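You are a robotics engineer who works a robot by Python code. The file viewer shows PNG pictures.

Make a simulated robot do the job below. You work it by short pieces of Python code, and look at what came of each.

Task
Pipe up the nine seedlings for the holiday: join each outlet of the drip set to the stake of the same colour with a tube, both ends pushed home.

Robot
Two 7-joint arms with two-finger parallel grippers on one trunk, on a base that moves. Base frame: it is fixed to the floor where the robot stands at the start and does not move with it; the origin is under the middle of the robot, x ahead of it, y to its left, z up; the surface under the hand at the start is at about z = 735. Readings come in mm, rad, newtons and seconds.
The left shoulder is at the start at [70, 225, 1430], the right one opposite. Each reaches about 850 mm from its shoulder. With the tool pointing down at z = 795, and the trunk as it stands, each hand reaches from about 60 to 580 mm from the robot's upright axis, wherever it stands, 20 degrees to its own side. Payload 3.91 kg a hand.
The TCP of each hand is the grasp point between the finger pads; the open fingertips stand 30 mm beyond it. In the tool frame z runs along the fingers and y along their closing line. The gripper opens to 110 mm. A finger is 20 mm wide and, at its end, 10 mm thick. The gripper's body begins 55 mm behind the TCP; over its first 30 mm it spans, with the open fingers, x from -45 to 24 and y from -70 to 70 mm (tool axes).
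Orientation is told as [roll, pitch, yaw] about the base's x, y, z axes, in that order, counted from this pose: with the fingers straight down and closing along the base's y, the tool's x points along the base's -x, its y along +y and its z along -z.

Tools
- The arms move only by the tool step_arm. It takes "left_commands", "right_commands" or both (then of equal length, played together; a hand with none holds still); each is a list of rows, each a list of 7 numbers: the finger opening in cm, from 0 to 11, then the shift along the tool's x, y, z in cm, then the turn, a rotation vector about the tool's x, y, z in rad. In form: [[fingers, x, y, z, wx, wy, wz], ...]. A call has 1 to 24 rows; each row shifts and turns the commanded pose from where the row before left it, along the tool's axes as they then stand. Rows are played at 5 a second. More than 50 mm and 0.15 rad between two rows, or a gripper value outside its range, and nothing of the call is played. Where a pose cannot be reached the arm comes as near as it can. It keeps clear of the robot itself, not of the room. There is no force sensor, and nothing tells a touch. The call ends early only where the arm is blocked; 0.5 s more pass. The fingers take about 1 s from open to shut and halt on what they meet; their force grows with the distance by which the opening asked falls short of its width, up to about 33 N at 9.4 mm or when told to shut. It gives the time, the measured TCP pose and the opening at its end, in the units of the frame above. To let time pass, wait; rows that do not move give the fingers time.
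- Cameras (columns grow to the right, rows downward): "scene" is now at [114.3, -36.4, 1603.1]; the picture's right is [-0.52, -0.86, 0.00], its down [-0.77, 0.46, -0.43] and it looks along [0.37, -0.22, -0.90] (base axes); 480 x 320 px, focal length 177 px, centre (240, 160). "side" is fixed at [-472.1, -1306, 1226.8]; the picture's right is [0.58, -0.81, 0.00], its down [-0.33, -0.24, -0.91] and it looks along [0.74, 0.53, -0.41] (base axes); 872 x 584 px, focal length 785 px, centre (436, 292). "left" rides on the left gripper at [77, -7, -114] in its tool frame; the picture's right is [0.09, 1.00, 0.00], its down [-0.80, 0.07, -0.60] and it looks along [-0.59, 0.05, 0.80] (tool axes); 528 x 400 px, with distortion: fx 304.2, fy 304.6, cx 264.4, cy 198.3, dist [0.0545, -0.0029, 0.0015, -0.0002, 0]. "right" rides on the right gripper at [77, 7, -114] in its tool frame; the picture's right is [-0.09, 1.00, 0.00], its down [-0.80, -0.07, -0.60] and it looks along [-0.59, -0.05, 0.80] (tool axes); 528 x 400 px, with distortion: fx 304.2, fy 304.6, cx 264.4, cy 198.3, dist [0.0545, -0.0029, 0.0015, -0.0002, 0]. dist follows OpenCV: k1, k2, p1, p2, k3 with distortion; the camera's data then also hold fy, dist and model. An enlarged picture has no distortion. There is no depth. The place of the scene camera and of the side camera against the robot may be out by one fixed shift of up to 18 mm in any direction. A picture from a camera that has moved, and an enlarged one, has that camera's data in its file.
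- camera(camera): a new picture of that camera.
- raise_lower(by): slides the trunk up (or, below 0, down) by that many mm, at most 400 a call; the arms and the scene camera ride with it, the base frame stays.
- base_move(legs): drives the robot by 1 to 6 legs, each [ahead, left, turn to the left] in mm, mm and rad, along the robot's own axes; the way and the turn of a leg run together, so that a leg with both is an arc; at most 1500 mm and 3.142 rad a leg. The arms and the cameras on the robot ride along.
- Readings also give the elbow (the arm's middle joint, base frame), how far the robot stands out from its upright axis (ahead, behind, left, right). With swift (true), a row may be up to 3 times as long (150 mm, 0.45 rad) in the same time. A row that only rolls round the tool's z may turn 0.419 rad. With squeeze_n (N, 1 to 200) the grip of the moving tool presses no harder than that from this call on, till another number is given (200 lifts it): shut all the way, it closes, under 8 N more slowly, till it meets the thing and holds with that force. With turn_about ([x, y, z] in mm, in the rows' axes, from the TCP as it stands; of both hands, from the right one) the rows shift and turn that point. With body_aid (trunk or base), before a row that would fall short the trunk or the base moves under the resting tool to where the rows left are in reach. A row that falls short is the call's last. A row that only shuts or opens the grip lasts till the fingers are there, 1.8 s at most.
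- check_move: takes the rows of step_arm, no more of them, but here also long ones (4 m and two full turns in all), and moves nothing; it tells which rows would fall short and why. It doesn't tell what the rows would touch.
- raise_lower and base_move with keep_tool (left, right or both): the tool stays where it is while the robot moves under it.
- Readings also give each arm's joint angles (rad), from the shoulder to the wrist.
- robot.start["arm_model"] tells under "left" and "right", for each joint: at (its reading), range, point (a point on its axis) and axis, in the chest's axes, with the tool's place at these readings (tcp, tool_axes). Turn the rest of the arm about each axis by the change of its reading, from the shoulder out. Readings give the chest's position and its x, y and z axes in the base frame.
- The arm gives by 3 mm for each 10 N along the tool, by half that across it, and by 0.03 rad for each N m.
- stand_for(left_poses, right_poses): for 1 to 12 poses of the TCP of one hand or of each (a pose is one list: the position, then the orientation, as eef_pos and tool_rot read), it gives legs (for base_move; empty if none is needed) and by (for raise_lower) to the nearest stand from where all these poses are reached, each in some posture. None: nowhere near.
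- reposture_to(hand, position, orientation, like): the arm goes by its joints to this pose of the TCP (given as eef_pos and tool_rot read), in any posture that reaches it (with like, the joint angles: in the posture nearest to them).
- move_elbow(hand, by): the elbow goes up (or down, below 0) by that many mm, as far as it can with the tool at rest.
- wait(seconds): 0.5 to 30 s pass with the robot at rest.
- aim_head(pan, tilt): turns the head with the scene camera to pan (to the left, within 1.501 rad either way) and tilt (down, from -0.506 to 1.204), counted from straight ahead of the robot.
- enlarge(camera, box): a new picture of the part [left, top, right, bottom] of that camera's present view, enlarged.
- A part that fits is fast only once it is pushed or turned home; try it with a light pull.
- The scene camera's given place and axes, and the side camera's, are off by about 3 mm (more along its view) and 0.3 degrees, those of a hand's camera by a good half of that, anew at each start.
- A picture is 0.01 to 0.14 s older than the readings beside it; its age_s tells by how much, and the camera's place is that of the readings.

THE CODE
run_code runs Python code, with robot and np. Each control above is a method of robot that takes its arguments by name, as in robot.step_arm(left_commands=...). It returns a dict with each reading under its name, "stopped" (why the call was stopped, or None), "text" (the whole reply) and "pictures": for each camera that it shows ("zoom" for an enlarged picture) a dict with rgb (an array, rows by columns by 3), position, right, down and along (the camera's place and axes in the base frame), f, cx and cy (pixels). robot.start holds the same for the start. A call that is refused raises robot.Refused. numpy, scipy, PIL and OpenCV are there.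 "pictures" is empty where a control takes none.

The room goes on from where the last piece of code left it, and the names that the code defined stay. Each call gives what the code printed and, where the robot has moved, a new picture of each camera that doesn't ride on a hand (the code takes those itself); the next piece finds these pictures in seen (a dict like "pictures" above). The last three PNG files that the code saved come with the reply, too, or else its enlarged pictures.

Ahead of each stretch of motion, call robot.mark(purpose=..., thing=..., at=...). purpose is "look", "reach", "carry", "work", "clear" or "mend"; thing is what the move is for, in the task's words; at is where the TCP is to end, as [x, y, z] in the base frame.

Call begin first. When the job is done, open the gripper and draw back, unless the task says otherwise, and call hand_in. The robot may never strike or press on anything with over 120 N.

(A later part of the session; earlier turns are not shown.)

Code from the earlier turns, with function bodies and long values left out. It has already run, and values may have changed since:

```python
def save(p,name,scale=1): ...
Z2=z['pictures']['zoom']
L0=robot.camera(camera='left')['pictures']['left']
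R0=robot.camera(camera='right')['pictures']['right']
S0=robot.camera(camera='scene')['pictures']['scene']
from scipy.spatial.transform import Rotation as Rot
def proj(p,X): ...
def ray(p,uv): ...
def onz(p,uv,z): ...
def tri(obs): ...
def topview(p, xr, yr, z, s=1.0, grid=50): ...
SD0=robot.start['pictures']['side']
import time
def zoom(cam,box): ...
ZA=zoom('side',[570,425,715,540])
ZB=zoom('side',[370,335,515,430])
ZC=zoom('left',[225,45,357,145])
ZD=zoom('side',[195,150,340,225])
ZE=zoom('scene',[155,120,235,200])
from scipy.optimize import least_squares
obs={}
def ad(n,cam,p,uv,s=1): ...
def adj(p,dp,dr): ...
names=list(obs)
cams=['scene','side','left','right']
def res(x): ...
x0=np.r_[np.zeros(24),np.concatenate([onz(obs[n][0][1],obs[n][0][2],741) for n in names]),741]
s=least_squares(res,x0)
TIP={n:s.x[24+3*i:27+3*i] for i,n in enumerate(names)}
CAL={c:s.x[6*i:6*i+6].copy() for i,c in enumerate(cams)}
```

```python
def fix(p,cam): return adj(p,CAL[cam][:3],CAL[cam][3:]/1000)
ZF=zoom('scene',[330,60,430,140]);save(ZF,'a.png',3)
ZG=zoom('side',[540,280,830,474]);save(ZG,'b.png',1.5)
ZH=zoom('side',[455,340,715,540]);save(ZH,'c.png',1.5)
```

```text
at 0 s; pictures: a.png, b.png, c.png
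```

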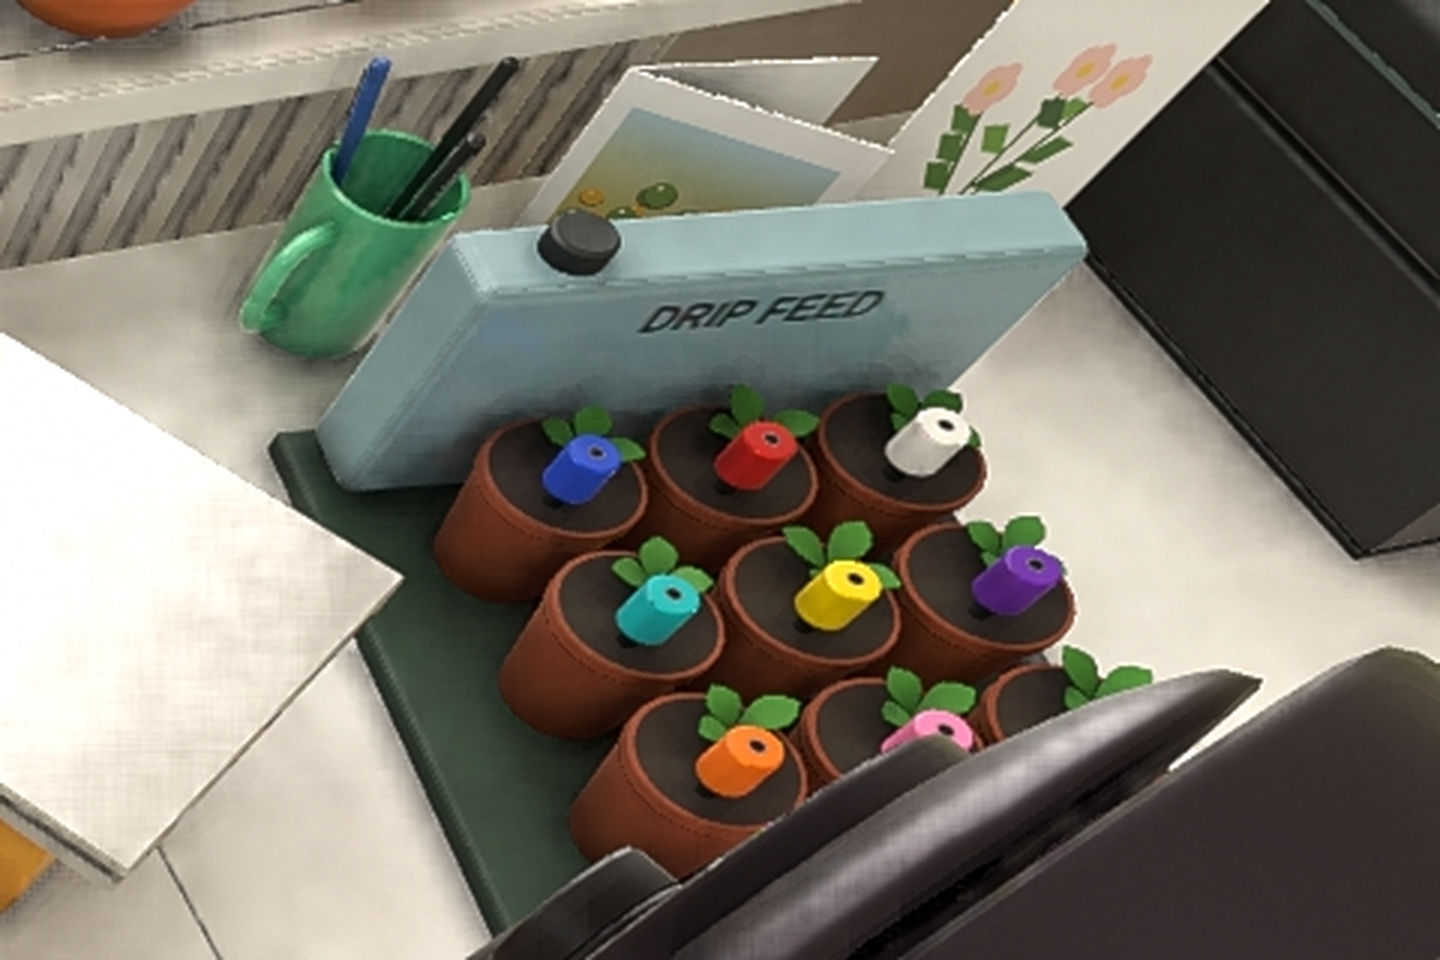

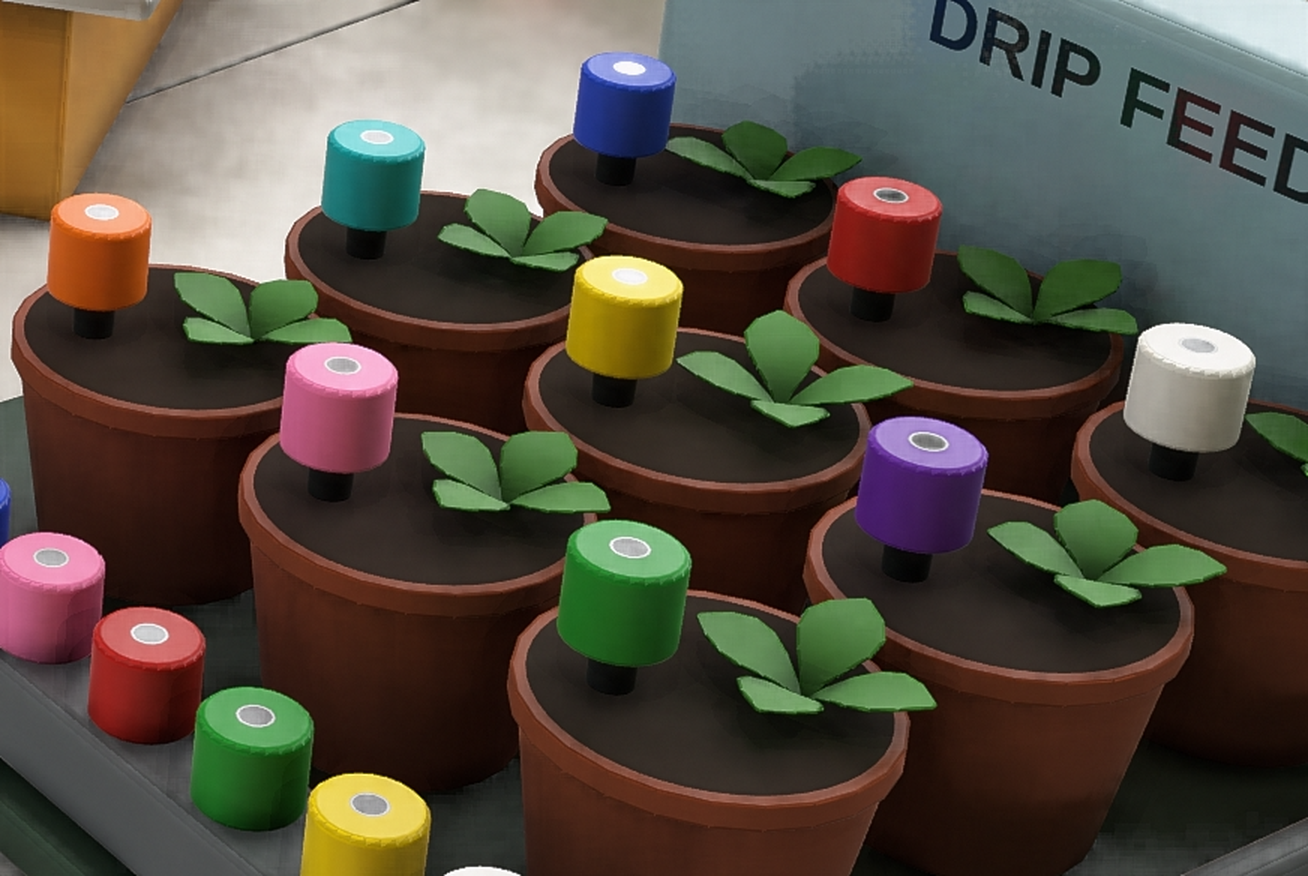

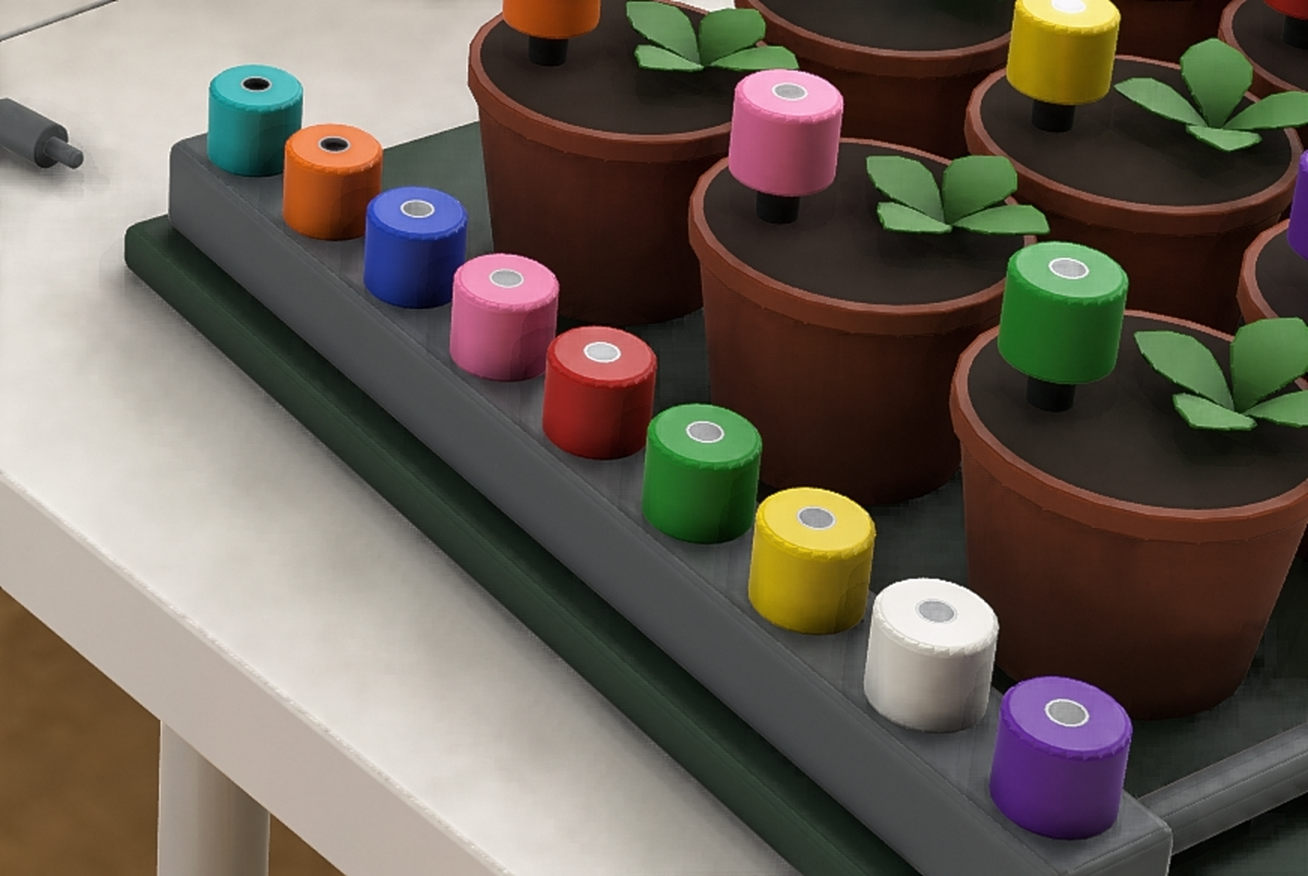

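```python
sF=dict(blue=(597,453),red=(771,439),white=(946,426),teal=(675,594),yellow=(855,579),purple=(1035,565),orange=(758,746),pink=(945,730))
sG=dict(blue=(629,68),red=(891,195),white=(1198,345),teal=(376,137),yellow=(629,276),purple=(929,441),orange=(101,212),pink=(343,366),green=(630,547))
oH=dict(teal=(256,85),orange=(334,145),blue=(418,208),pink=(507,279),red=(603,352),green=(705,432),yellow=(816,518),white=(937,611),purple=(1067,713))
pF,pG,pH=fix(ZF,'scene'),fix(ZG,'side'),fix(ZH,'side')
ST={}
for c in sF:
    ST[c],e=tri([(pF,np.array(sF[c])/3),(pG,np.array(sG[c])/1.5)]);print(c,ST[c],np.round(e,2))
zs=np.mean([v[2] for v in ST.values()])
ST={c:onz(pG,np.array(sG[c])/1.5,zs) for c in sG}
g=ST['green'];print('cap dia',(1128-1004)/1.5*((g-pH['position'])@pH['along'])/pH['f'])
for z in (780,785,790,795):
    OU={c:onz(pH,np.array(oH[c])/1.5,z) for c in oH}
    print(z,OU['teal'],OU['purple'],np.linalg.norm(OU['teal']-OU['purple'])/8,(1131-998)/1.5*((OU['purple']-pH['position'])@pH['along'])/pH['f'], (OU['red']-ST['pink']))
print(ST)
d=ST['green']-ST['orange'];print(np.degrees(np.arctan2(d[1],d[0])),np.linalg.norm(d)/2)
pS=fix(SD0,'side');pC=fix(S0,'scene')
print('tank corner',tri([(pF,np.array((485,295))/3),(pS,(693,245))]))
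print('laptop',tri([(pF,np.array((125,872))/3),(pS,(573,278))]),tri([(pF,np.array((403,577))/3),(pS,(617,199))]),tri([(pC,np.array((843,300))/3),(pS,(409,250))]))
print('monitor',tri([(pC,np.array((908,228))/3),(pS,(552,133))]),tri([(pC,np.array((583,279))/3),(pS,(358,92))]))
print('drawers',onz(pC,np.array((414,401))/3,737),onz(pC,np.array((595,368))/3,737),tri([(pC,np.array((547,218))/3),(pS,(342,20))]))
print('can spout',tri([(L0,np.array((806,94))/2),(pS,(106,343))]))
print('edge',onz(pS,(349,378),737),onz(pS,(60,149),737),onz(pS,(596,584),737))
```

```text
blue [  383.77 -1056.06   840.47] [1.94 1.94]
red [  347.38 -1133.57   840.56] [2.06 2.06]
white [  310.   -1211.2    840.86] [2.17 2.17]
teal [  305.93 -1019.16   840.6 ] [2.03 2.03]
yellow [  269.59 -1096.6    840.61] [2.16 2.16]
purple [  232.67 -1174.31   840.65] [2.14 2.14]
orange [ 228.52 -982.29  840.55] [2.01 2.01]
pink [  192.02 -1059.98   840.34] [2.19 2.19]
cap dia 25.49891045723177
780 [ 215.62 -904.64  780.  ] [   91.47 -1165.71   780.  ] 36.136564120677576 25.987523495236427 [-33.72  24.96 -60.58]
785 [ 207.81 -909.23  785.  ] [   85.07 -1167.33   785.  ] 35.72468460954322 25.691321331769377 [-40.83  21.86 -55.58]
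790 [ 200.   -913.81  790.  ] [   78.68 -1168.94   790.  ] 35.31280509840886 25.395119168302326 [-47.93  18.76 -50.58]
795 [ 192.2 -918.4  795. ] [   72.29 -1170.55   795.  ] 34.900925587274514 25.098917004835275 [-55.04  15.66 -45.58]
{'blue': array([  379.28, -1056.26,   840.58]), 'red': array([  342.97, -1133.41,   840.58]), 'white': array([  306.11, -1210.62,   840.58]), 'teal': array([  301.94, -1019.34,   840.58]), 'yellow': array([  265.46, -1096.49,   840.58]), 'purple': array([  228.8 , -1173.89,   840.58]), 'orange': array([ 224.84, -982.53,  840.58]), 'pink': array([  187.77, -1060.1 ,   840.58]), 'green': array([  151.53, -1136.97,   840.58])}
-115.39465365832142 85.47732005754449
tank corner (array([  466.78, -1040.14,   875.11]), [2.9975374869620057, 2.9975374869619946])
laptop (array([ 397.81, -853.64,  756.46]), [72.20505870125558, 72.20505870125508]) (array([ 394.47, -928.66,  893.18]), [49.01818265116784, 49.018182651167834]) (array([ 573.48, -578.14,  795.2 ]), [80.830421208323, 80.83042120832292])
monitor (array([ 642.68, -743.  ,  940.19]), [2.660843948755786, 2.660843948755657]) (array([ 825.1 , -193.82,  930.43]), [6.732929869644411, 6.732929869644487])
drawers [918.17 167.9  737.  ] [ 810.32 -164.41  737.  ] (array([ 810.3 , -167.27, 1072.9 ]), [2.949440543409429, 2.949440543408916])
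can spout (array([523.12, 458.65, 253.32]), [0.5354108688811144, 0.535410868881139])
edge [ 141.93 -746.23  737.  ] [584.67 606.98 737.  ] [    6.91 -1131.38   737.  ]
at 0 s; pictures: none, as the robot has not moved
```

```python
LAP=[tri([(pC,np.array(a)/3),(pS,b)]) for a,b in [((990,397),(409,250)),((1060,325),(573,278)),((915,238),(617,199)),((843,300),(483,186))]]
for l in LAP: print(l)
OU={c:onz(pH,np.array(oH[c])/1.5,790) for c in oH}
AM=robot.start['arm_model']
R0m=np.diag([-1.,1,-1])
def Rtool(rpy): return Rot.from_euler('xyz',rpy).as_matrix()@R0m
def rpy_of(R): return Rot.from_matrix(R@R0m).as_euler('xyz')
def rodr(a,t):
    K=np.array([[0,-a[2],a[1]],[a[2],0,-a[0]],[-a[1],a[0],0]]);return np.eye(3)+np.sin(t)*K+(1-np.cos(t))*K@K
ARM={h:dict(at=np.array(AM[h]['at']),rg=np.array(AM[h]['range']),pt=np.array(AM[h]['point']),ax=np.array([np.array(a)/np.linalg.norm(a) for a in AM[h]['axis']]),tcp=np.array(AM[h]['tcp']),R=np.array(AM[h]['tool_axes']).T) for h in('left','right')}
def fk(h,q,full=False):
    A=ARM[h];R=np.eye(3);t=np.zeros(3);pts=[];axs=[]
    for i in range(7):
        pts.append(R@A['pt'][i]+t);axs.append(R@A['ax'][i])
        Ri=rodr(A['ax'][i],q[i]-A['at'][i]);t=t+R@(A['pt'][i]-Ri@A['pt'][i]);R=R@Ri
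    p=R@A['tcp']+t
    return (p,R@A['R'],np.array(pts),np.array(axs)) if full else (p,R@A['R'])
def Rz(a): return rodr([0,0,1.],a)
def to_chest(stand,p,R):
    x,y,hd,cz=stand;B=Rz(hd);c=np.array([x,y,cz])+B@[5,0,0]
    return B.T@(p-c),B.T@R
def ik(h,p,R,q0,margin=0.03,it=60,center=0.0):
    A=ARM[h];lo=A['rg'][:,0]+margin;hi=A['rg'][:,1]-margin;q=np.clip(np.array(q0,float),lo,hi)
    for k in range(it):
        pp,RR,pts,axs=fk(h,q,True)
        e=np.r_[(p-pp)/300,Rot.from_matrix(R@RR.T).as_rotvec()]
        if np.linalg.norm(e)<3e-4 and (center==0 or k>it-8): break
        J=np.vstack([np.cross(axs,pp-pts).T/300,axs.T]);free=np.ones(7,bool)
        for r in range(3):
            Jf=J*free;Ji=Jf.T@np.linalg.inv(Jf@Jf.T+1e-4*np.eye(6));dq=Ji@e
            if center and k<it-8:
                g=-(1/(hi-q+0.15)**2-1/(q-lo+0.15)**2)*center;dq=dq+(np.eye(7)-Ji@Jf)@np.clip(g*free,-.1,.1)
            bad=((q<=lo+1e-9)&(dq<0))|((q>=hi-1e-9)&(dq>0))
            if not bad.any(): break
            free&=~bad
        m=np.abs(dq).max()
        if m>0.3: dq*=0.3/m
        q=np.clip(q+dq,lo,hi)
    pp,RR=fk(h,q);return q,np.linalg.norm(p-pp),np.linalg.norm(Rot.from_matrix(R@RR.T).as_rotvec())
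def marg(h,q): A=ARM[h];return float(min((q-A['rg'][:,0]).min(),(A['rg'][:,1]-q).min()))
TH=np.radians(42)
def R_pick(az,th=None):
    th=TH if th is None else th
    a=np.array([np.cos(az),np.sin(az),0]);z=a*np.sin(th)-np.array([0,0,np.cos(th)]);x=a*np.cos(th)+np.array([0,0,np.sin(th)])
    return np.stack([x,np.cross(z,x),z],1)
def R_ins(az,th=None):
    th=TH if th is None else th
    d=np.array([np.cos(az),np.sin(az),0]);z=d*np.cos(th)-np.array([0,0,np.sin(th)]);x=-d*np.sin(th)-np.array([0,0,np.cos(th)])
    return np.stack([x,np.cross(z,x),z],1)
st=robot.start
for h in ARM:
    p,R=fk(h,st[h+'_joint angles']);C=np.array(st['chest axes']).T;print(C@p+st['chest position'],st[h+'_eef_pos'],rpy_of(C@R))
ZI=zoom('side',[0,0,290,194]);save(ZI,'a.png',1.5)
ZJ=zoom('left',[90,110,222,240]);save(ZJ,'b.png',2)
```

```text
(array([ 325.73, -701.65,  836.22]), [1.9273553427922818, 1.9273553427920551])
(array([ 377.01, -923.79,  833.52]), [4.033998920883535, 4.033998920883687])
(array([ 691.59, -842.72,  838.77]), [0.9175241066081128, 0.9175241066080403])
(array([ 636.19, -622.  ,  835.41]), [1.9272974519863475, 1.9272974519863137])
[480.38 130.75 931.32] [484.7, 129.7, 928.6] [ 0. -0.  0.]
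[ 435.13 -263.44  939.86] [437.7, -264.2, 937.4] [ 0. -0.  0.]
at 0 s; pictures: a.png, b.png
```

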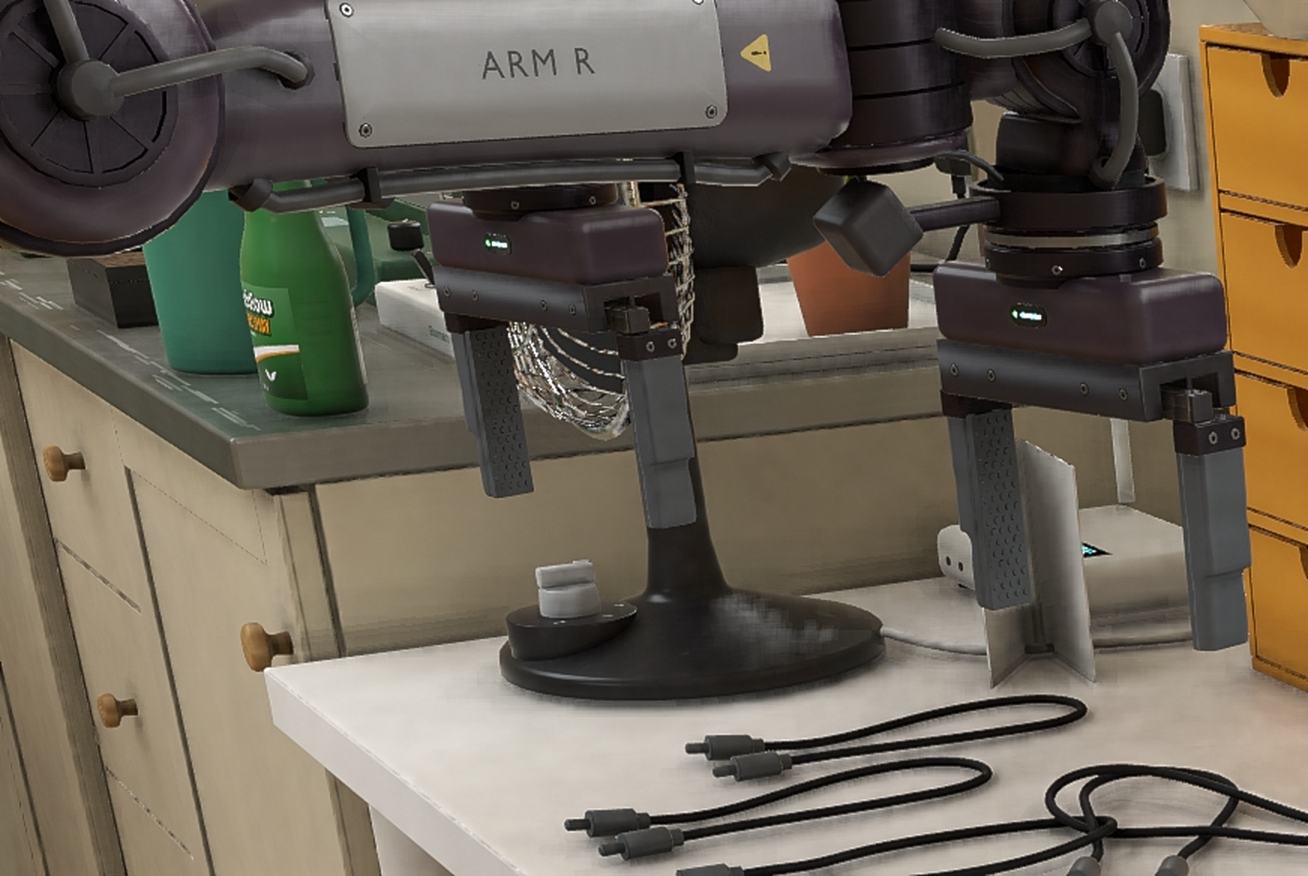

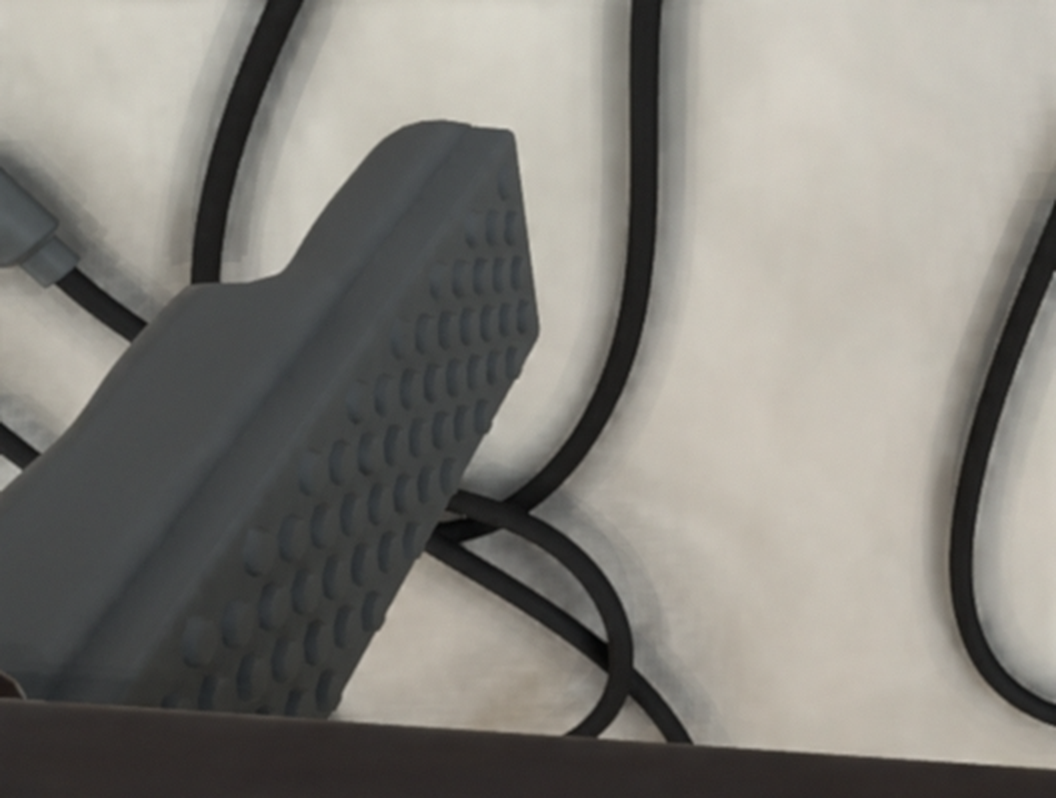

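```python
azT=np.radians(-18.3);nT=np.array([np.cos(azT),np.sin(azT),0]);uT=np.array([-np.sin(azT),np.cos(azT),0])
for e in ([141.9,-746.2,0],[584.7,607,0],[6.9,-1131.4,0],[427,125,0]): print('edge w',np.dot(e,nT))
ZT=737.0
def segd(p,a,b):
    t=np.clip((p-a)@(b-a)/((b-a)@(b-a)),0,1);return np.linalg.norm(p-a-t*(b-a))
def quality(h,q):
    p,R,pts,axs=fk(h,q,True);sg=1 if h=='left' else -1
    cam=p+R@np.array([85,0,-122.])
    dc=segd(cam,pts[3],pts[4])
    el=pts[3];dt=np.hypot(el[0]-0,el[1])
    return min(marg(h,q),(dc-62)/60,(dt-190)/150,(q[3]-0.25))
SEEDS={h:[ARM[h]['at'].copy(),np.array([0.3,0.8,-0.6*(1 if h=='left' else -1),1.3,0,-1,0]),np.array([0.5,0.3,0,0.9,0,-1,0])] for h in ARM}
def best_ik(h,stand,p,R,seeds=None):
    pc,Rc=to_chest(stand,p,R);best=(-9,None)
    for s in (seeds or SEEDS[h][:2]):
        q,ep,er=ik(h,pc,Rc,s,it=30,center=0.03)
        v=quality(h,q) if ep<1 and er<.01 else -1-ep/100-er
        if v>best[0]: best=(v,q)
    return best
def stand_uw(u,w,hd,cz): P=u*uT+w*nT;return (P[0],P[1],np.radians(hd),cz)
def tcp_ins(S,az,h=0): R=R_ins(az);return S+[0,0,14+h]-R[:,2]*24,R
print({c:np.round([v@uT,v@nT]) for c,v in ST.items()});print({c:np.round([v@uT,v@nT]) for c,v in OU.items()})
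t0=time.time();out=[]
for u in (-850,-750,-650):
  for hd in (-40,-55,-70,-85):
    for cz in (1250,1330,1410):
        s=stand_uw(u,70,hd,cz)
        v=[best_ik('left',s,*tcp_ins(ST[c],np.radians(-105)))[0] for c in('white','green','blue','orange')]+[best_ik('right',s,*tcp_ins(OU[c],np.radians(-30)))[0] for c in('teal','purple')]
        out.append((min(v),u,hd,cz,np.round(v,2)))
for o in sorted(out,key=lambda o:-o[0])[:14]: print(o)
print(time.time()-t0)
```

```text
edge w 369.02464592026377
edge w 364.53565600500644
edge w 361.8021004772511
edge w 366.15562195716734
{'blue': array([-884.,  692.]), 'red': array([-968.,  682.]), 'white': array([-1053.,   671.]), 'teal': array([-873.,  607.]), 'yellow': array([-958.,  596.]), 'purple': array([-1043.,   586.]), 'orange': array([-862.,  522.]), 'pink': array([-948.,  511.]), 'green': array([-1032.,   501.])}
{'teal': array([-805.,  477.]), 'orange': array([-840.,  473.]), 'blue': array([-874.,  469.]), 'pink': array([-910.,  464.]), 'red': array([-945.,  460.]), 'green': array([-980.,  455.]), 'yellow': array([-1015.,   451.]), 'white': array([-1050.,   446.]), 'purple': array([-1085.,   442.])}
(0.44661285479641544, -650, -55, 1250, array([0.49, 0.65, 0.45, 0.6 , 0.7 , 0.65]))
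(np.float64(0.3345664716058212), -650, -70, 1250, array([0.57, 0.76, 0.59, 0.45, 0.33, 0.56]))
(np.float64(0.2501647775118666), -750, -40, 1250, array([0.4 , 0.62, 0.33, 0.56, 0.25, 0.5 ]))
(np.float64(0.1604360490173529), -750, -55, 1250, array([0.49, 0.67, 0.47, 0.47, 0.16, 0.66]))
(np.float64(0.14666016840352952), -750, -40, 1330, array([0.15, 0.63, 0.45, 0.68, 0.17, 0.67]))
(np.float64(0.12127167813151774), -650, -55, 1330, array([0.12, 0.64, 0.57, 0.81, 0.37, 0.62]))
(np.float64(0.10428590863521019), -650, -70, 1330, array([0.64, 0.86, 0.68, 0.66, 0.1 , 0.48]))
(0.04670872483747157, -850, -40, 1250, array([0.4 , 0.57, 0.29, 0.54, 0.05, 0.49]))
(0.02999999999999997, -850, -55, 1250, array([0.48, 0.51, 0.54, 0.42, 0.03, 0.64]))
(np.float64(0.014330495704979095), -650, -85, 1250, array([0.62, 0.58, 0.61, 0.35, 0.01, 0.34]))
(np.float64(-0.04506187365638103), -750, -55, 1330, array([ 0.63,  0.85,  0.57,  0.67, -0.05,  0.63]))
(np.float64(-0.0652431607323687), -750, -70, 1250, array([ 0.56,  0.52,  0.63,  0.36, -0.07,  0.56]))
(np.float64(-0.1813007065404118), -650, -70, 1410, array([ 0.09,  0.79,  0.71,  0.88, -0.18,  0.38]))
(np.float64(-0.1894902583116548), -650, -85, 1330, array([ 0.76,  0.77,  0.72,  0.47, -0.19,  0.24]))
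9.261258125305176
at 0 s; pictures: none, as the robot has not moved
```

```python
pE=fix(ZE,'scene');pB=fix(ZB,'side');p2=fix(Z2,'side');ZP=ZT+6
def plug2(p,tip,back,s=1):
    a=onz(p,np.array(tip)/s,ZP);b=onz(p,np.array(back)/s,ZP);d=a-b;return a,np.arctan2(d[1],d[0]),np.linalg.norm(d)
PL={}
PL['T9n']=plug2(pB,(343,311),(222,256));PL['T9f']=plug2(pB,(500,254),(371,189))
PL['T8n']=plug2(p2,(651,492),(625,473));PL['T8f']=plug2(p2,(724,481),(696,460))
for n,(t,b) in dict(T2l=((329,953),(328,862)),T2r=((434,925),(422,835)),T3l=((618,880),(612,790)),T3r=((714,862),(709,771)),T4a=((843,497),(764,468)),T4b=((883,421),(806,395)),T5f=((824,137),(772,192)),T5n=((888,192),(831,243)),T6f=((988,177),(1071,176)),T6n=((994,256),(1077,245)),T7f=((1255,608),(1345,615)),T7n=((1252,701),(1343,703))).items(): PL[n]=plug2(pE,t,b,3)
PL['T1r']=plug2(L0,(650,348),(620,402),2);PL['T1l']=plug2(L0,(712,374),(673,420),2)
for n,v in PL.items(): print(n,v[0],round(np.degrees(v[1])),round(v[2],1),np.round([v[0]@uT,v[0]@nT]))
def tcp_pick(tip,az,h=0,th=None):
    R=R_pick(az,th);a=np.array([np.cos(az),np.sin(az),0]);return tip-a*22+[0,0,3+h]-R[:,2]*29,R
ASG=dict(T9=('T9n','T9f'),T8=('T8n','T8f'),T7=('T7f','T7n'),T6=('T6f','T6n'),T5=('T5n','T5f'),T4=('T4a','T4b'),T3=('T3l','T3r'),T2=('T2l','T2r'),T1=('T1l','T1r'))
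def search(T,us,hds,czs,ws=(70,),top=5):
    out=[]
    for u in us:
     for w in ws:
      for hd in hds:
        for cz in czs:
            s=stand_uw(u,w,hd,cz)
            v=[best_ik(h,s,*tcp_pick(PL[n][0],PL[n][1]))[0] for h,n in zip(('left','right'),ASG[T])]
            out.append((round(min(v),2),u,w,hd,cz,np.round(v,2)))
    for o in sorted(out,key=lambda o:-o[0])[:top]: print(T,o)
for T in ('T9','T8','T7'):
    u0=round(PL[ASG[T][0]][0]@uT,-1)
    search(T,[u0+d for d in(-400,-200,0,200,400)],(-75,-55,-35,-18,10,30),(1250,1340))
```

```text
T9n [ 173.82 -839.52  743.  ] -96 32.2 [-742.  429.]
T9f [ 209.7  -852.16  743.  ] -100 36.8 [-743.  467.]
T8n [ 312.06 -548.9   743.  ] -110 29.9 [-423.  469.]
T8f [ 344.58 -570.25  743.  ] -112 33.1 [-433.  506.]
T2l [479.96 179.7  743.  ] 160 38.0 [321. 399.]
T2r [468.97 139.38 743.  ] 166 38.9 [280. 401.]
T3l [447.84  68.27 743.  ] 160 38.7 [205. 404.]
T3r [434.57  31.6  743.  ] 158 39.2 [166. 403.]
T4a [555.92 -86.55 743.  ] -142 39.1 [ 92. 555.]
T4b [ 580.68 -118.69  743.  ] -141 38.2 [ 70. 589.]
T5f [ 732.93 -163.32  743.  ] -66 38.3 [ 75. 747.]
T5n [ 688.99 -175.61  743.  ] -72 37.5 [ 50. 709.]
T6f [ 672.08 -220.3   743.  ] 60 39.5 [  2. 707.]
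T6n [ 631.72 -202.15  743.  ] 68 39.1 [  6. 663.]
T7f [ 416.76 -215.67  743.  ] 54 38.9 [-74. 463.]
T7n [ 381.03 -192.79  743.  ] 58 38.5 [-63. 422.]
T1r [586.51 210.49 743.  ] 166 41.5 [384. 491.]
T1l [601.28 250.94 743.  ] 158 39.5 [427. 492.]
T9 (0.47, np.float64(-340.0), 70, -55, 1250, array([0.74, 0.47]))
T9 (0.4, np.float64(-340.0), 70, -55, 1340, array([0.59, 0.4 ]))
T9 (0.17, np.float64(-540.0), 70, -55, 1250, array([0.56, 0.17]))
T9 (0.1, np.float64(-340.0), 70, -75, 1250, array([0.81, 0.1 ]))
T9 (np.float64(-0.02), np.float64(-540.0), 70, 10, 1340, array([-0.02,  0.09]))
T8 (0.03, np.float64(-20.0), 70, -35, 1250, array([0.03, 0.32]))
T8 (np.float64(-0.1), np.float64(-420.0), 70, 10, 1340, array([ 0.03, -0.1 ]))
T8 (np.float64(-0.12), np.float64(-220.0), 70, -18, 1340, array([-0.12,  0.16]))
T8 (np.float64(-0.17), np.float64(-20.0), 70, -55, 1250, array([-0.17,  0.3 ]))
T8 (np.float64(-0.22), np.float64(-220.0), 70, -35, 1340, array([-0.22,  0.17]))
T7 (np.float64(-0.22), np.float64(-470.0), 70, 10, 1340, array([ 0.69, -0.22]))
T7 (np.float64(-0.29), np.float64(-270.0), 70, -55, 1250, array([-0.03, -0.29]))
T7 (np.float64(-0.33), np.float64(-270.0), 70, 10, 1340, array([ 0.27, -0.33]))
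T7 (np.float64(-0.33), np.float64(-70.0), 70, -55, 1340, array([-0.15, -0.33]))
T7 (np.float64(-0.35), np.float64(-270.0), 70, 10, 1250, array([ 0.24, -0.35]))
at 0 s; pictures: none, as the robot has not moved
```

```python
for T in ('T6','T5','T4','T3','T2','T1'):
    u0=round(PL[ASG[T][0]][0]@uT,-1)
    search(T,[u0+d for d in(-300,-150,0,150,300)],(-60,-40,-18,5,25),(1170,1250,1330,1410),ws=(100,),top=4)
```

```text
T6 (0.03, np.float64(-300.0), 100, 5, 1170, array([0.03, 0.03]))
T6 (0.03, np.float64(-150.0), 100, -18, 1250, array([0.17, 0.03]))
T6 (np.float64(-1.17), np.float64(0.0), 100, -40, 1250, array([ 0.3 , -1.17]))
T6 (np.float64(-1.35), np.float64(0.0), 100, -18, 1170, array([-1.35, -1.26]))
T5 (0.36, np.float64(350.0), 100, -40, 1170, array([0.7 , 0.36]))
T5 (0.17, np.float64(350.0), 100, -40, 1250, array([0.58, 0.17]))
T5 (0.06, np.float64(200.0), 100, -18, 1170, array([0.06, 0.46]))
T5 (0.03, np.float64(50.0), 100, 5, 1170, array([0.03, 0.26]))
T4 (np.float64(-0.04), np.float64(240.0), 100, -18, 1250, array([ 0.03, -0.04]))
T4 (np.float64(-1.35), np.float64(240.0), 100, -40, 1170, array([-1.07, -1.35]))
T4 (np.float64(-1.37), np.float64(90.0), 100, 5, 1250, array([-1.37, -1.21]))
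T4 (np.float64(-1.39), np.float64(390.0), 100, -40, 1250, array([ 0.03, -1.39]))
T3 (np.float64(-0.17), np.float64(210.0), 100, -18, 1330, array([-0.17, -0.16]))
T3 (np.float64(-0.28), np.float64(360.0), 100, -40, 1330, array([ 0.03, -0.28]))
T3 (np.float64(-1.03), np.float64(60.0), 100, 5, 1330, array([-1.03, -0.1 ]))
T3 (np.float64(-1.17), np.float64(-90.0), 100, 5, 1330, array([-0.2 , -1.17]))
T2 (np.float64(-0.18), np.float64(170.0), 100, 5, 1330, array([-0.18,  0.  ]))
T2 (np.float64(-0.29), np.float64(470.0), 100, -40, 1330, array([ 0.03, -0.29]))
T2 (np.float64(-0.34), np.float64(320.0), 100, -18, 1330, array([-0.19, -0.34]))
T2 (np.float64(-1.17), np.float64(20.0), 100, 25, 1250, array([-1.17, -0.02]))
T1 (np.float64(-0.33), np.float64(430.0), 100, -18, 1250, array([-0.33, -0.29]))
T1 (np.float64(-1.19), np.float64(580.0), 100, -40, 1250, array([-0.07, -1.19]))
T1 (np.float64(-1.33), np.float64(280.0), 100, 5, 1250, array([-1.33, -1.24]))
T1 (np.float64(-1.34), np.float64(130.0), 100, 5, 1250, array([-1.25, -1.34]))
at 0 s; pictures: none, as the robot has not moved
```

```python
FL=np.diag([-1.,-1,1])
def Rp(az,th): return R_pick(az,np.radians(th))@FL
def Ri(az,th): return R_ins(az,np.radians(th))@FL
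def tcp_ins(S,az,th,h=0): R=Ri(az,th);return S+[0,0,12+h]-R[:,2]*26,R
def tcp_pick(tip,az,th,h=0):
    R=Rp(az,th);a=np.array([np.cos(az),np.sin(az),0]);return tip-a*22+[0,0,h]-R[:,2]*30,R
def seeds2(h,sg):
    m=1 if h=='left' else -1
    return [np.array([0.2,0.5,-0.3*m,1.4,0,-0.8,2.2*sg]),np.array([0.3,1.0,-0.8*m,1.3,0,-0.6,1.5*sg])]
t0=time.time()
for th in (25,):
  for sl,sr in ((1,-1),(-1,1)):
    out=[]
    for u in (-700,-600,-500):
     for w in (-30,70):
      for hd in (-40,-55,-70):
        for cz in (1170,1250):
            s=stand_uw(u,w,hd,cz)
            v=[best_ik('left',s,*tcp_ins(ST[c],np.radians(-100),th),seeds=seeds2('left',sl))[0] for c in('white','green','blue','orange')]+[best_ik('right',s,*tcp_ins(OU[c],np.radians(-35),th),seeds=seeds2('right',sr))[0] for c in('teal','purple')]
            out.append((round(float(min(v)),2),u,w,hd,cz,np.round(v,2)))
    print(th,sl,sr)
    for o in sorted(out,key=lambda o:-o[0])[:6]: print(o)
print(time.time()-t0)
```

```text
25 1 -1
(0.03, -600, -30, -70, 1250, array([0.13, 0.14, 0.26, 0.03, 0.27, 0.62]))
(-0.16, -500, 70, -70, 1250, array([ 0.24,  0.08,  0.13, -0.16,  0.52,  0.71]))
(-0.25, -600, 70, -55, 1250, array([ 0.13, -0.09,  0.12, -0.25,  0.26,  0.64]))
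(-1.03, -700, 70, -40, 1250, array([ 0.05, -0.17,  0.18, -1.03,  0.1 ,  0.52]))
(-1.06, -500, 70, -55, 1170, array([-1.06,  0.03,  0.11, -1.03,  0.38,  0.76]))
(-1.09, -600, 70, -70, 1250, array([ 0.21, -0.  ,  0.03, -1.09,  0.42,  0.65]))
25 -1 1
(-0.03, -500, 70, -70, 1170, array([ 0.65,  0.96,  0.99,  0.52, -0.03,  0.03]))
(-0.06, -700, 70, -70, 1170, array([ 0.89,  0.41,  0.71,  0.22, -0.05, -0.06]))
(-0.1, -700, 70, -55, 1170, array([ 0.91,  0.6 ,  0.87,  0.32, -0.05, -0.1 ]))
(-0.15, -700, 70, -40, 1250, array([ 0.53,  0.75,  0.79,  0.67, -0.07, -0.15]))
(-0.21, -600, 70, -55, 1170, array([ 0.75,  0.9 ,  0.9 ,  0.49, -0.05, -0.21]))
(-0.22, -600, 70, -55, 1250, array([ 0.48,  0.83,  0.85,  0.68,  0.01, -0.22]))
17.196433305740356
at 0 s; pictures: none, as the robot has not moved
```

```python
STATE=dict(robot.start)
def upd(r):
    for k,v in r.items():
        if k not in('pictures','text','stopped'): STATE[k]=v
    return r
def pose(h): return np.array(STATE[h+'_eef_pos'],float),Rtool(STATE[h+'_tool_rot'])
def row(p0,R0,p1,R1,g): return [float(g)/10]+[float(v) for v in R0.T@(p1-p0)/10]+[float(v) for v in Rot.from_matrix(R0.T@R1).as_rotvec()]
p,R=pose('right')
r=robot.check_move(right_commands=[row(p,R,p+[0,0,-50],R_pick(np.pi,np.radians(a)),110) for a in (20,)]);print(r)
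for a in (10,30,45):
    r=robot.check_move(right_commands=[row(p,R,p+[-100,0,0],R_pick(np.pi,np.radians(a)),110)]);print(a,r['text'])
print(robot.stand_for(left_poses=[list(map(float,np.r_[tcp_ins(ST[c],np.radians(-100),25)[0],rpy_of(Ri(np.radians(-100),25))])) for c in('white','green','blue','orange')],right_poses=[list(map(float,np.r_[tcp_ins(OU[c],np.radians(-35),25)[0],rpy_of(Ri(np.radians(-35),25))])) for c in('teal','purple')]))
```

```text
{'stopped': None, 'text': 'every row is in reach', 'every row is in reach': '', 'pictures': {}}
10 right hand would fall short: row 1 (row 1: the arm would meet the robot's body; short by 56.0 mm and 0.105 rad; another posture of the arm reaches the last pose; with body_aid the robot looks for a place from which the rows are in reach)
30 right hand would fall short: row 1 (row 1: the arm would meet the robot's body; short by 83.0 mm and 0.419 rad; another posture of the arm reaches the last pose; with body_aid the robot looks for a place from which the rows are in reach)
45 right hand would fall short: row 1 (row 1: the arm would meet the robot's body; short by 97.0 mm and 0.75 rad; another posture of the arm reaches the last pose; with body_aid the robot looks for a place from which the rows are in reach)
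{'stopped': None, 'text': 'legs: [[0.0, -600.0, 0.0], [0.0, 0.0, -1.047]]\nby: -300.0', 'legs': [[0.0, -600.0, 0.0], [0.0, 0.0, -1.047]], 'by': -300.0, 'pictures': {}}
at 0 s; pictures: scene, side
```

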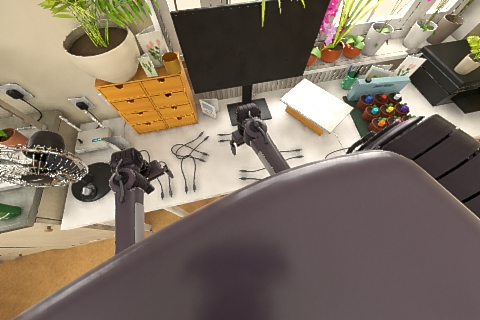

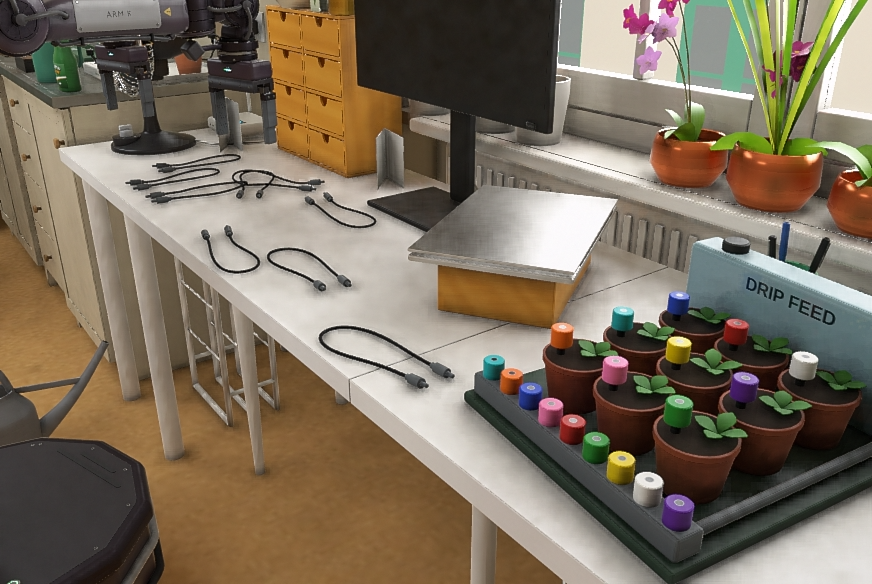

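```python
D=np.radians
def Rp(az,th,top): return R_pick(az,D(th))@(FL if top else np.eye(3))
def Ri(az,th,top): return R_ins(az,D(th))@(FL if top else np.eye(3))
def tcp_ins(S,az,th,top,h=0): R=Ri(az,th,top);return S+[0,0,12+h]-R[:,2]*28,R
def tcp_pick(tip,az,th,top,h=0):
    R=Rp(az,th,top);a=np.array([np.cos(az),np.sin(az),0]);return tip-a*22+[0,0,h]-R[:,2]*30,R
def sd(h,q7):
    m=1 if h=='left' else -1
    return [np.array([0.2,0.4,-0.3*m,1.4,0,-0.9,q7]),np.array([0.3,1.0,-0.9*m,1.3,0,-0.9,q7])]
def bik(h,s,p,R,q7,tol=1.8):
    pc,Rc=to_chest(s,p,R);best=(-9,None)
    for x in sd(h,q7):
        q,ep,er=ik(h,pc,Rc,x,it=30,center=0.03)
        v=quality(h,q) if ep<1 and er<.01 else -1-ep/100-er
        if abs(q[6]-q7)>tol: v-=3
        if v>best[0]: best=(float(v),q)
    return best
def search(nl,nr,cl,cr,us,hds,czs,ws=(50,),top=6):
    out=[]
    for u in us:
     for w in ws:
      for hd in hds:
        for cz in czs:
            s=stand_uw(u,w,hd,cz)
            b=[bik(h,s,*tcp_pick(PL[n][0],PL[n][1],c[0],c[1]),c[2]) for h,n,c in (('left',nl,cl),('right',nr,cr))]
            out.append((round(min(b[0][0],b[1][0]),2),u,w,hd,cz,round(b[0][0],2),round(b[1][0],2),b[0][1],b[1][1]))
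    for o in sorted(out,key=lambda o:-o[0])[:top]: print(nl,*o)
search('T8f','T8n',(38,0,-2.3),(35,0,-2.0),(-300,-200,-100,0,100),(-85,-70,-55,-40),(1250,1320))
search('T9f','T9n',(38,0,-2.3),(35,0,-2.0),(-600,-500,-400,-300),(-85,-70,-55,-40),(1250,1320))
```

```text
T8f 0.43 0 50 -55 1250 0.62 0.43 [ 0.92  0.21 -1.37  0.92 -0.59 -0.14 -2.23] [ 0.68  0.03 -1.06  0.97 -0.28 -1.51 -1.02]
T8f 0.42 -100 50 -40 1320 0.42 0.48 [ 0.9   0.02 -1.66  0.7  -0.47  0.09 -2.3 ] [ 0.53  0.12 -1.07  1.   -0.27 -1.53 -0.75]
T8f 0.3 -200 50 -40 1320 0.64 0.3 [ 0.84  0.39 -1.59  1.11 -0.47 -0.   -2.36] [ 0.55 -0.1  -1.15  0.85 -0.36 -1.58 -0.56]
T8f 0.29 -100 50 -55 1250 0.75 0.29 [ 0.77  0.55 -1.29  1.34 -0.59 -0.22 -2.25] [ 0.65 -0.11 -1.14  0.96 -0.37 -1.62 -0.81]
T8f 0.29 0 50 -55 1320 0.29 0.29 [ 0.91  0.02 -1.58  0.54 -0.43  0.09 -2.21] [ 0.73 -0.11 -1.19  0.58 -0.27 -1.26 -0.92]
T8f 0.28 -100 50 -40 1250 0.58 0.28 [ 0.94  0.17 -1.49  1.02 -0.63 -0.1  -2.28] [ 0.49  0.19 -0.98  1.28 -0.19 -1.73 -0.91]
T9f 0.58 -300 50 -55 1250 0.6 0.58 [ 0.79  0.2  -1.3   1.1  -0.48 -0.46 -2.12] [ 0.59  0.31 -1.1   1.33 -0.39 -1.43 -1.07]
T9f 0.49 -400 50 -40 1320 0.49 0.56 [ 0.76  0.09 -1.53  0.96 -0.37 -0.27 -2.23] [ 0.37  0.33 -1.22  1.32  0.56 -1.45 -1.6 ]
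T9f 0.47 -300 50 -55 1320 0.47 0.63 [ 0.77  0.07 -1.42  0.79 -0.33 -0.28 -2.16] [ 0.71  0.23 -1.36  1.04 -0.49 -1.21 -0.79]
T9f 0.46 -400 50 -55 1320 0.8 0.46 [ 0.64  0.43 -1.38  1.25 -0.29 -0.38 -2.2 ] [ 0.47  0.06 -1.33  1.08  0.48 -1.37 -1.65]
T9f 0.44 -500 50 -40 1320 0.71 0.44 [ 0.67  0.42 -1.49  1.32 -0.34 -0.31 -2.29] [ 0.43  0.14 -1.42  1.21  0.65 -1.57 -1.51]
T9f 0.44 -400 50 -55 1250 0.86 0.44 [ 0.63  0.52 -1.24  1.49 -0.45 -0.52 -2.15] [ 0.58  0.16 -1.19  1.33 -0.58 -1.57 -0.78]
at 0 s; pictures: none, as the robot has not moved
```

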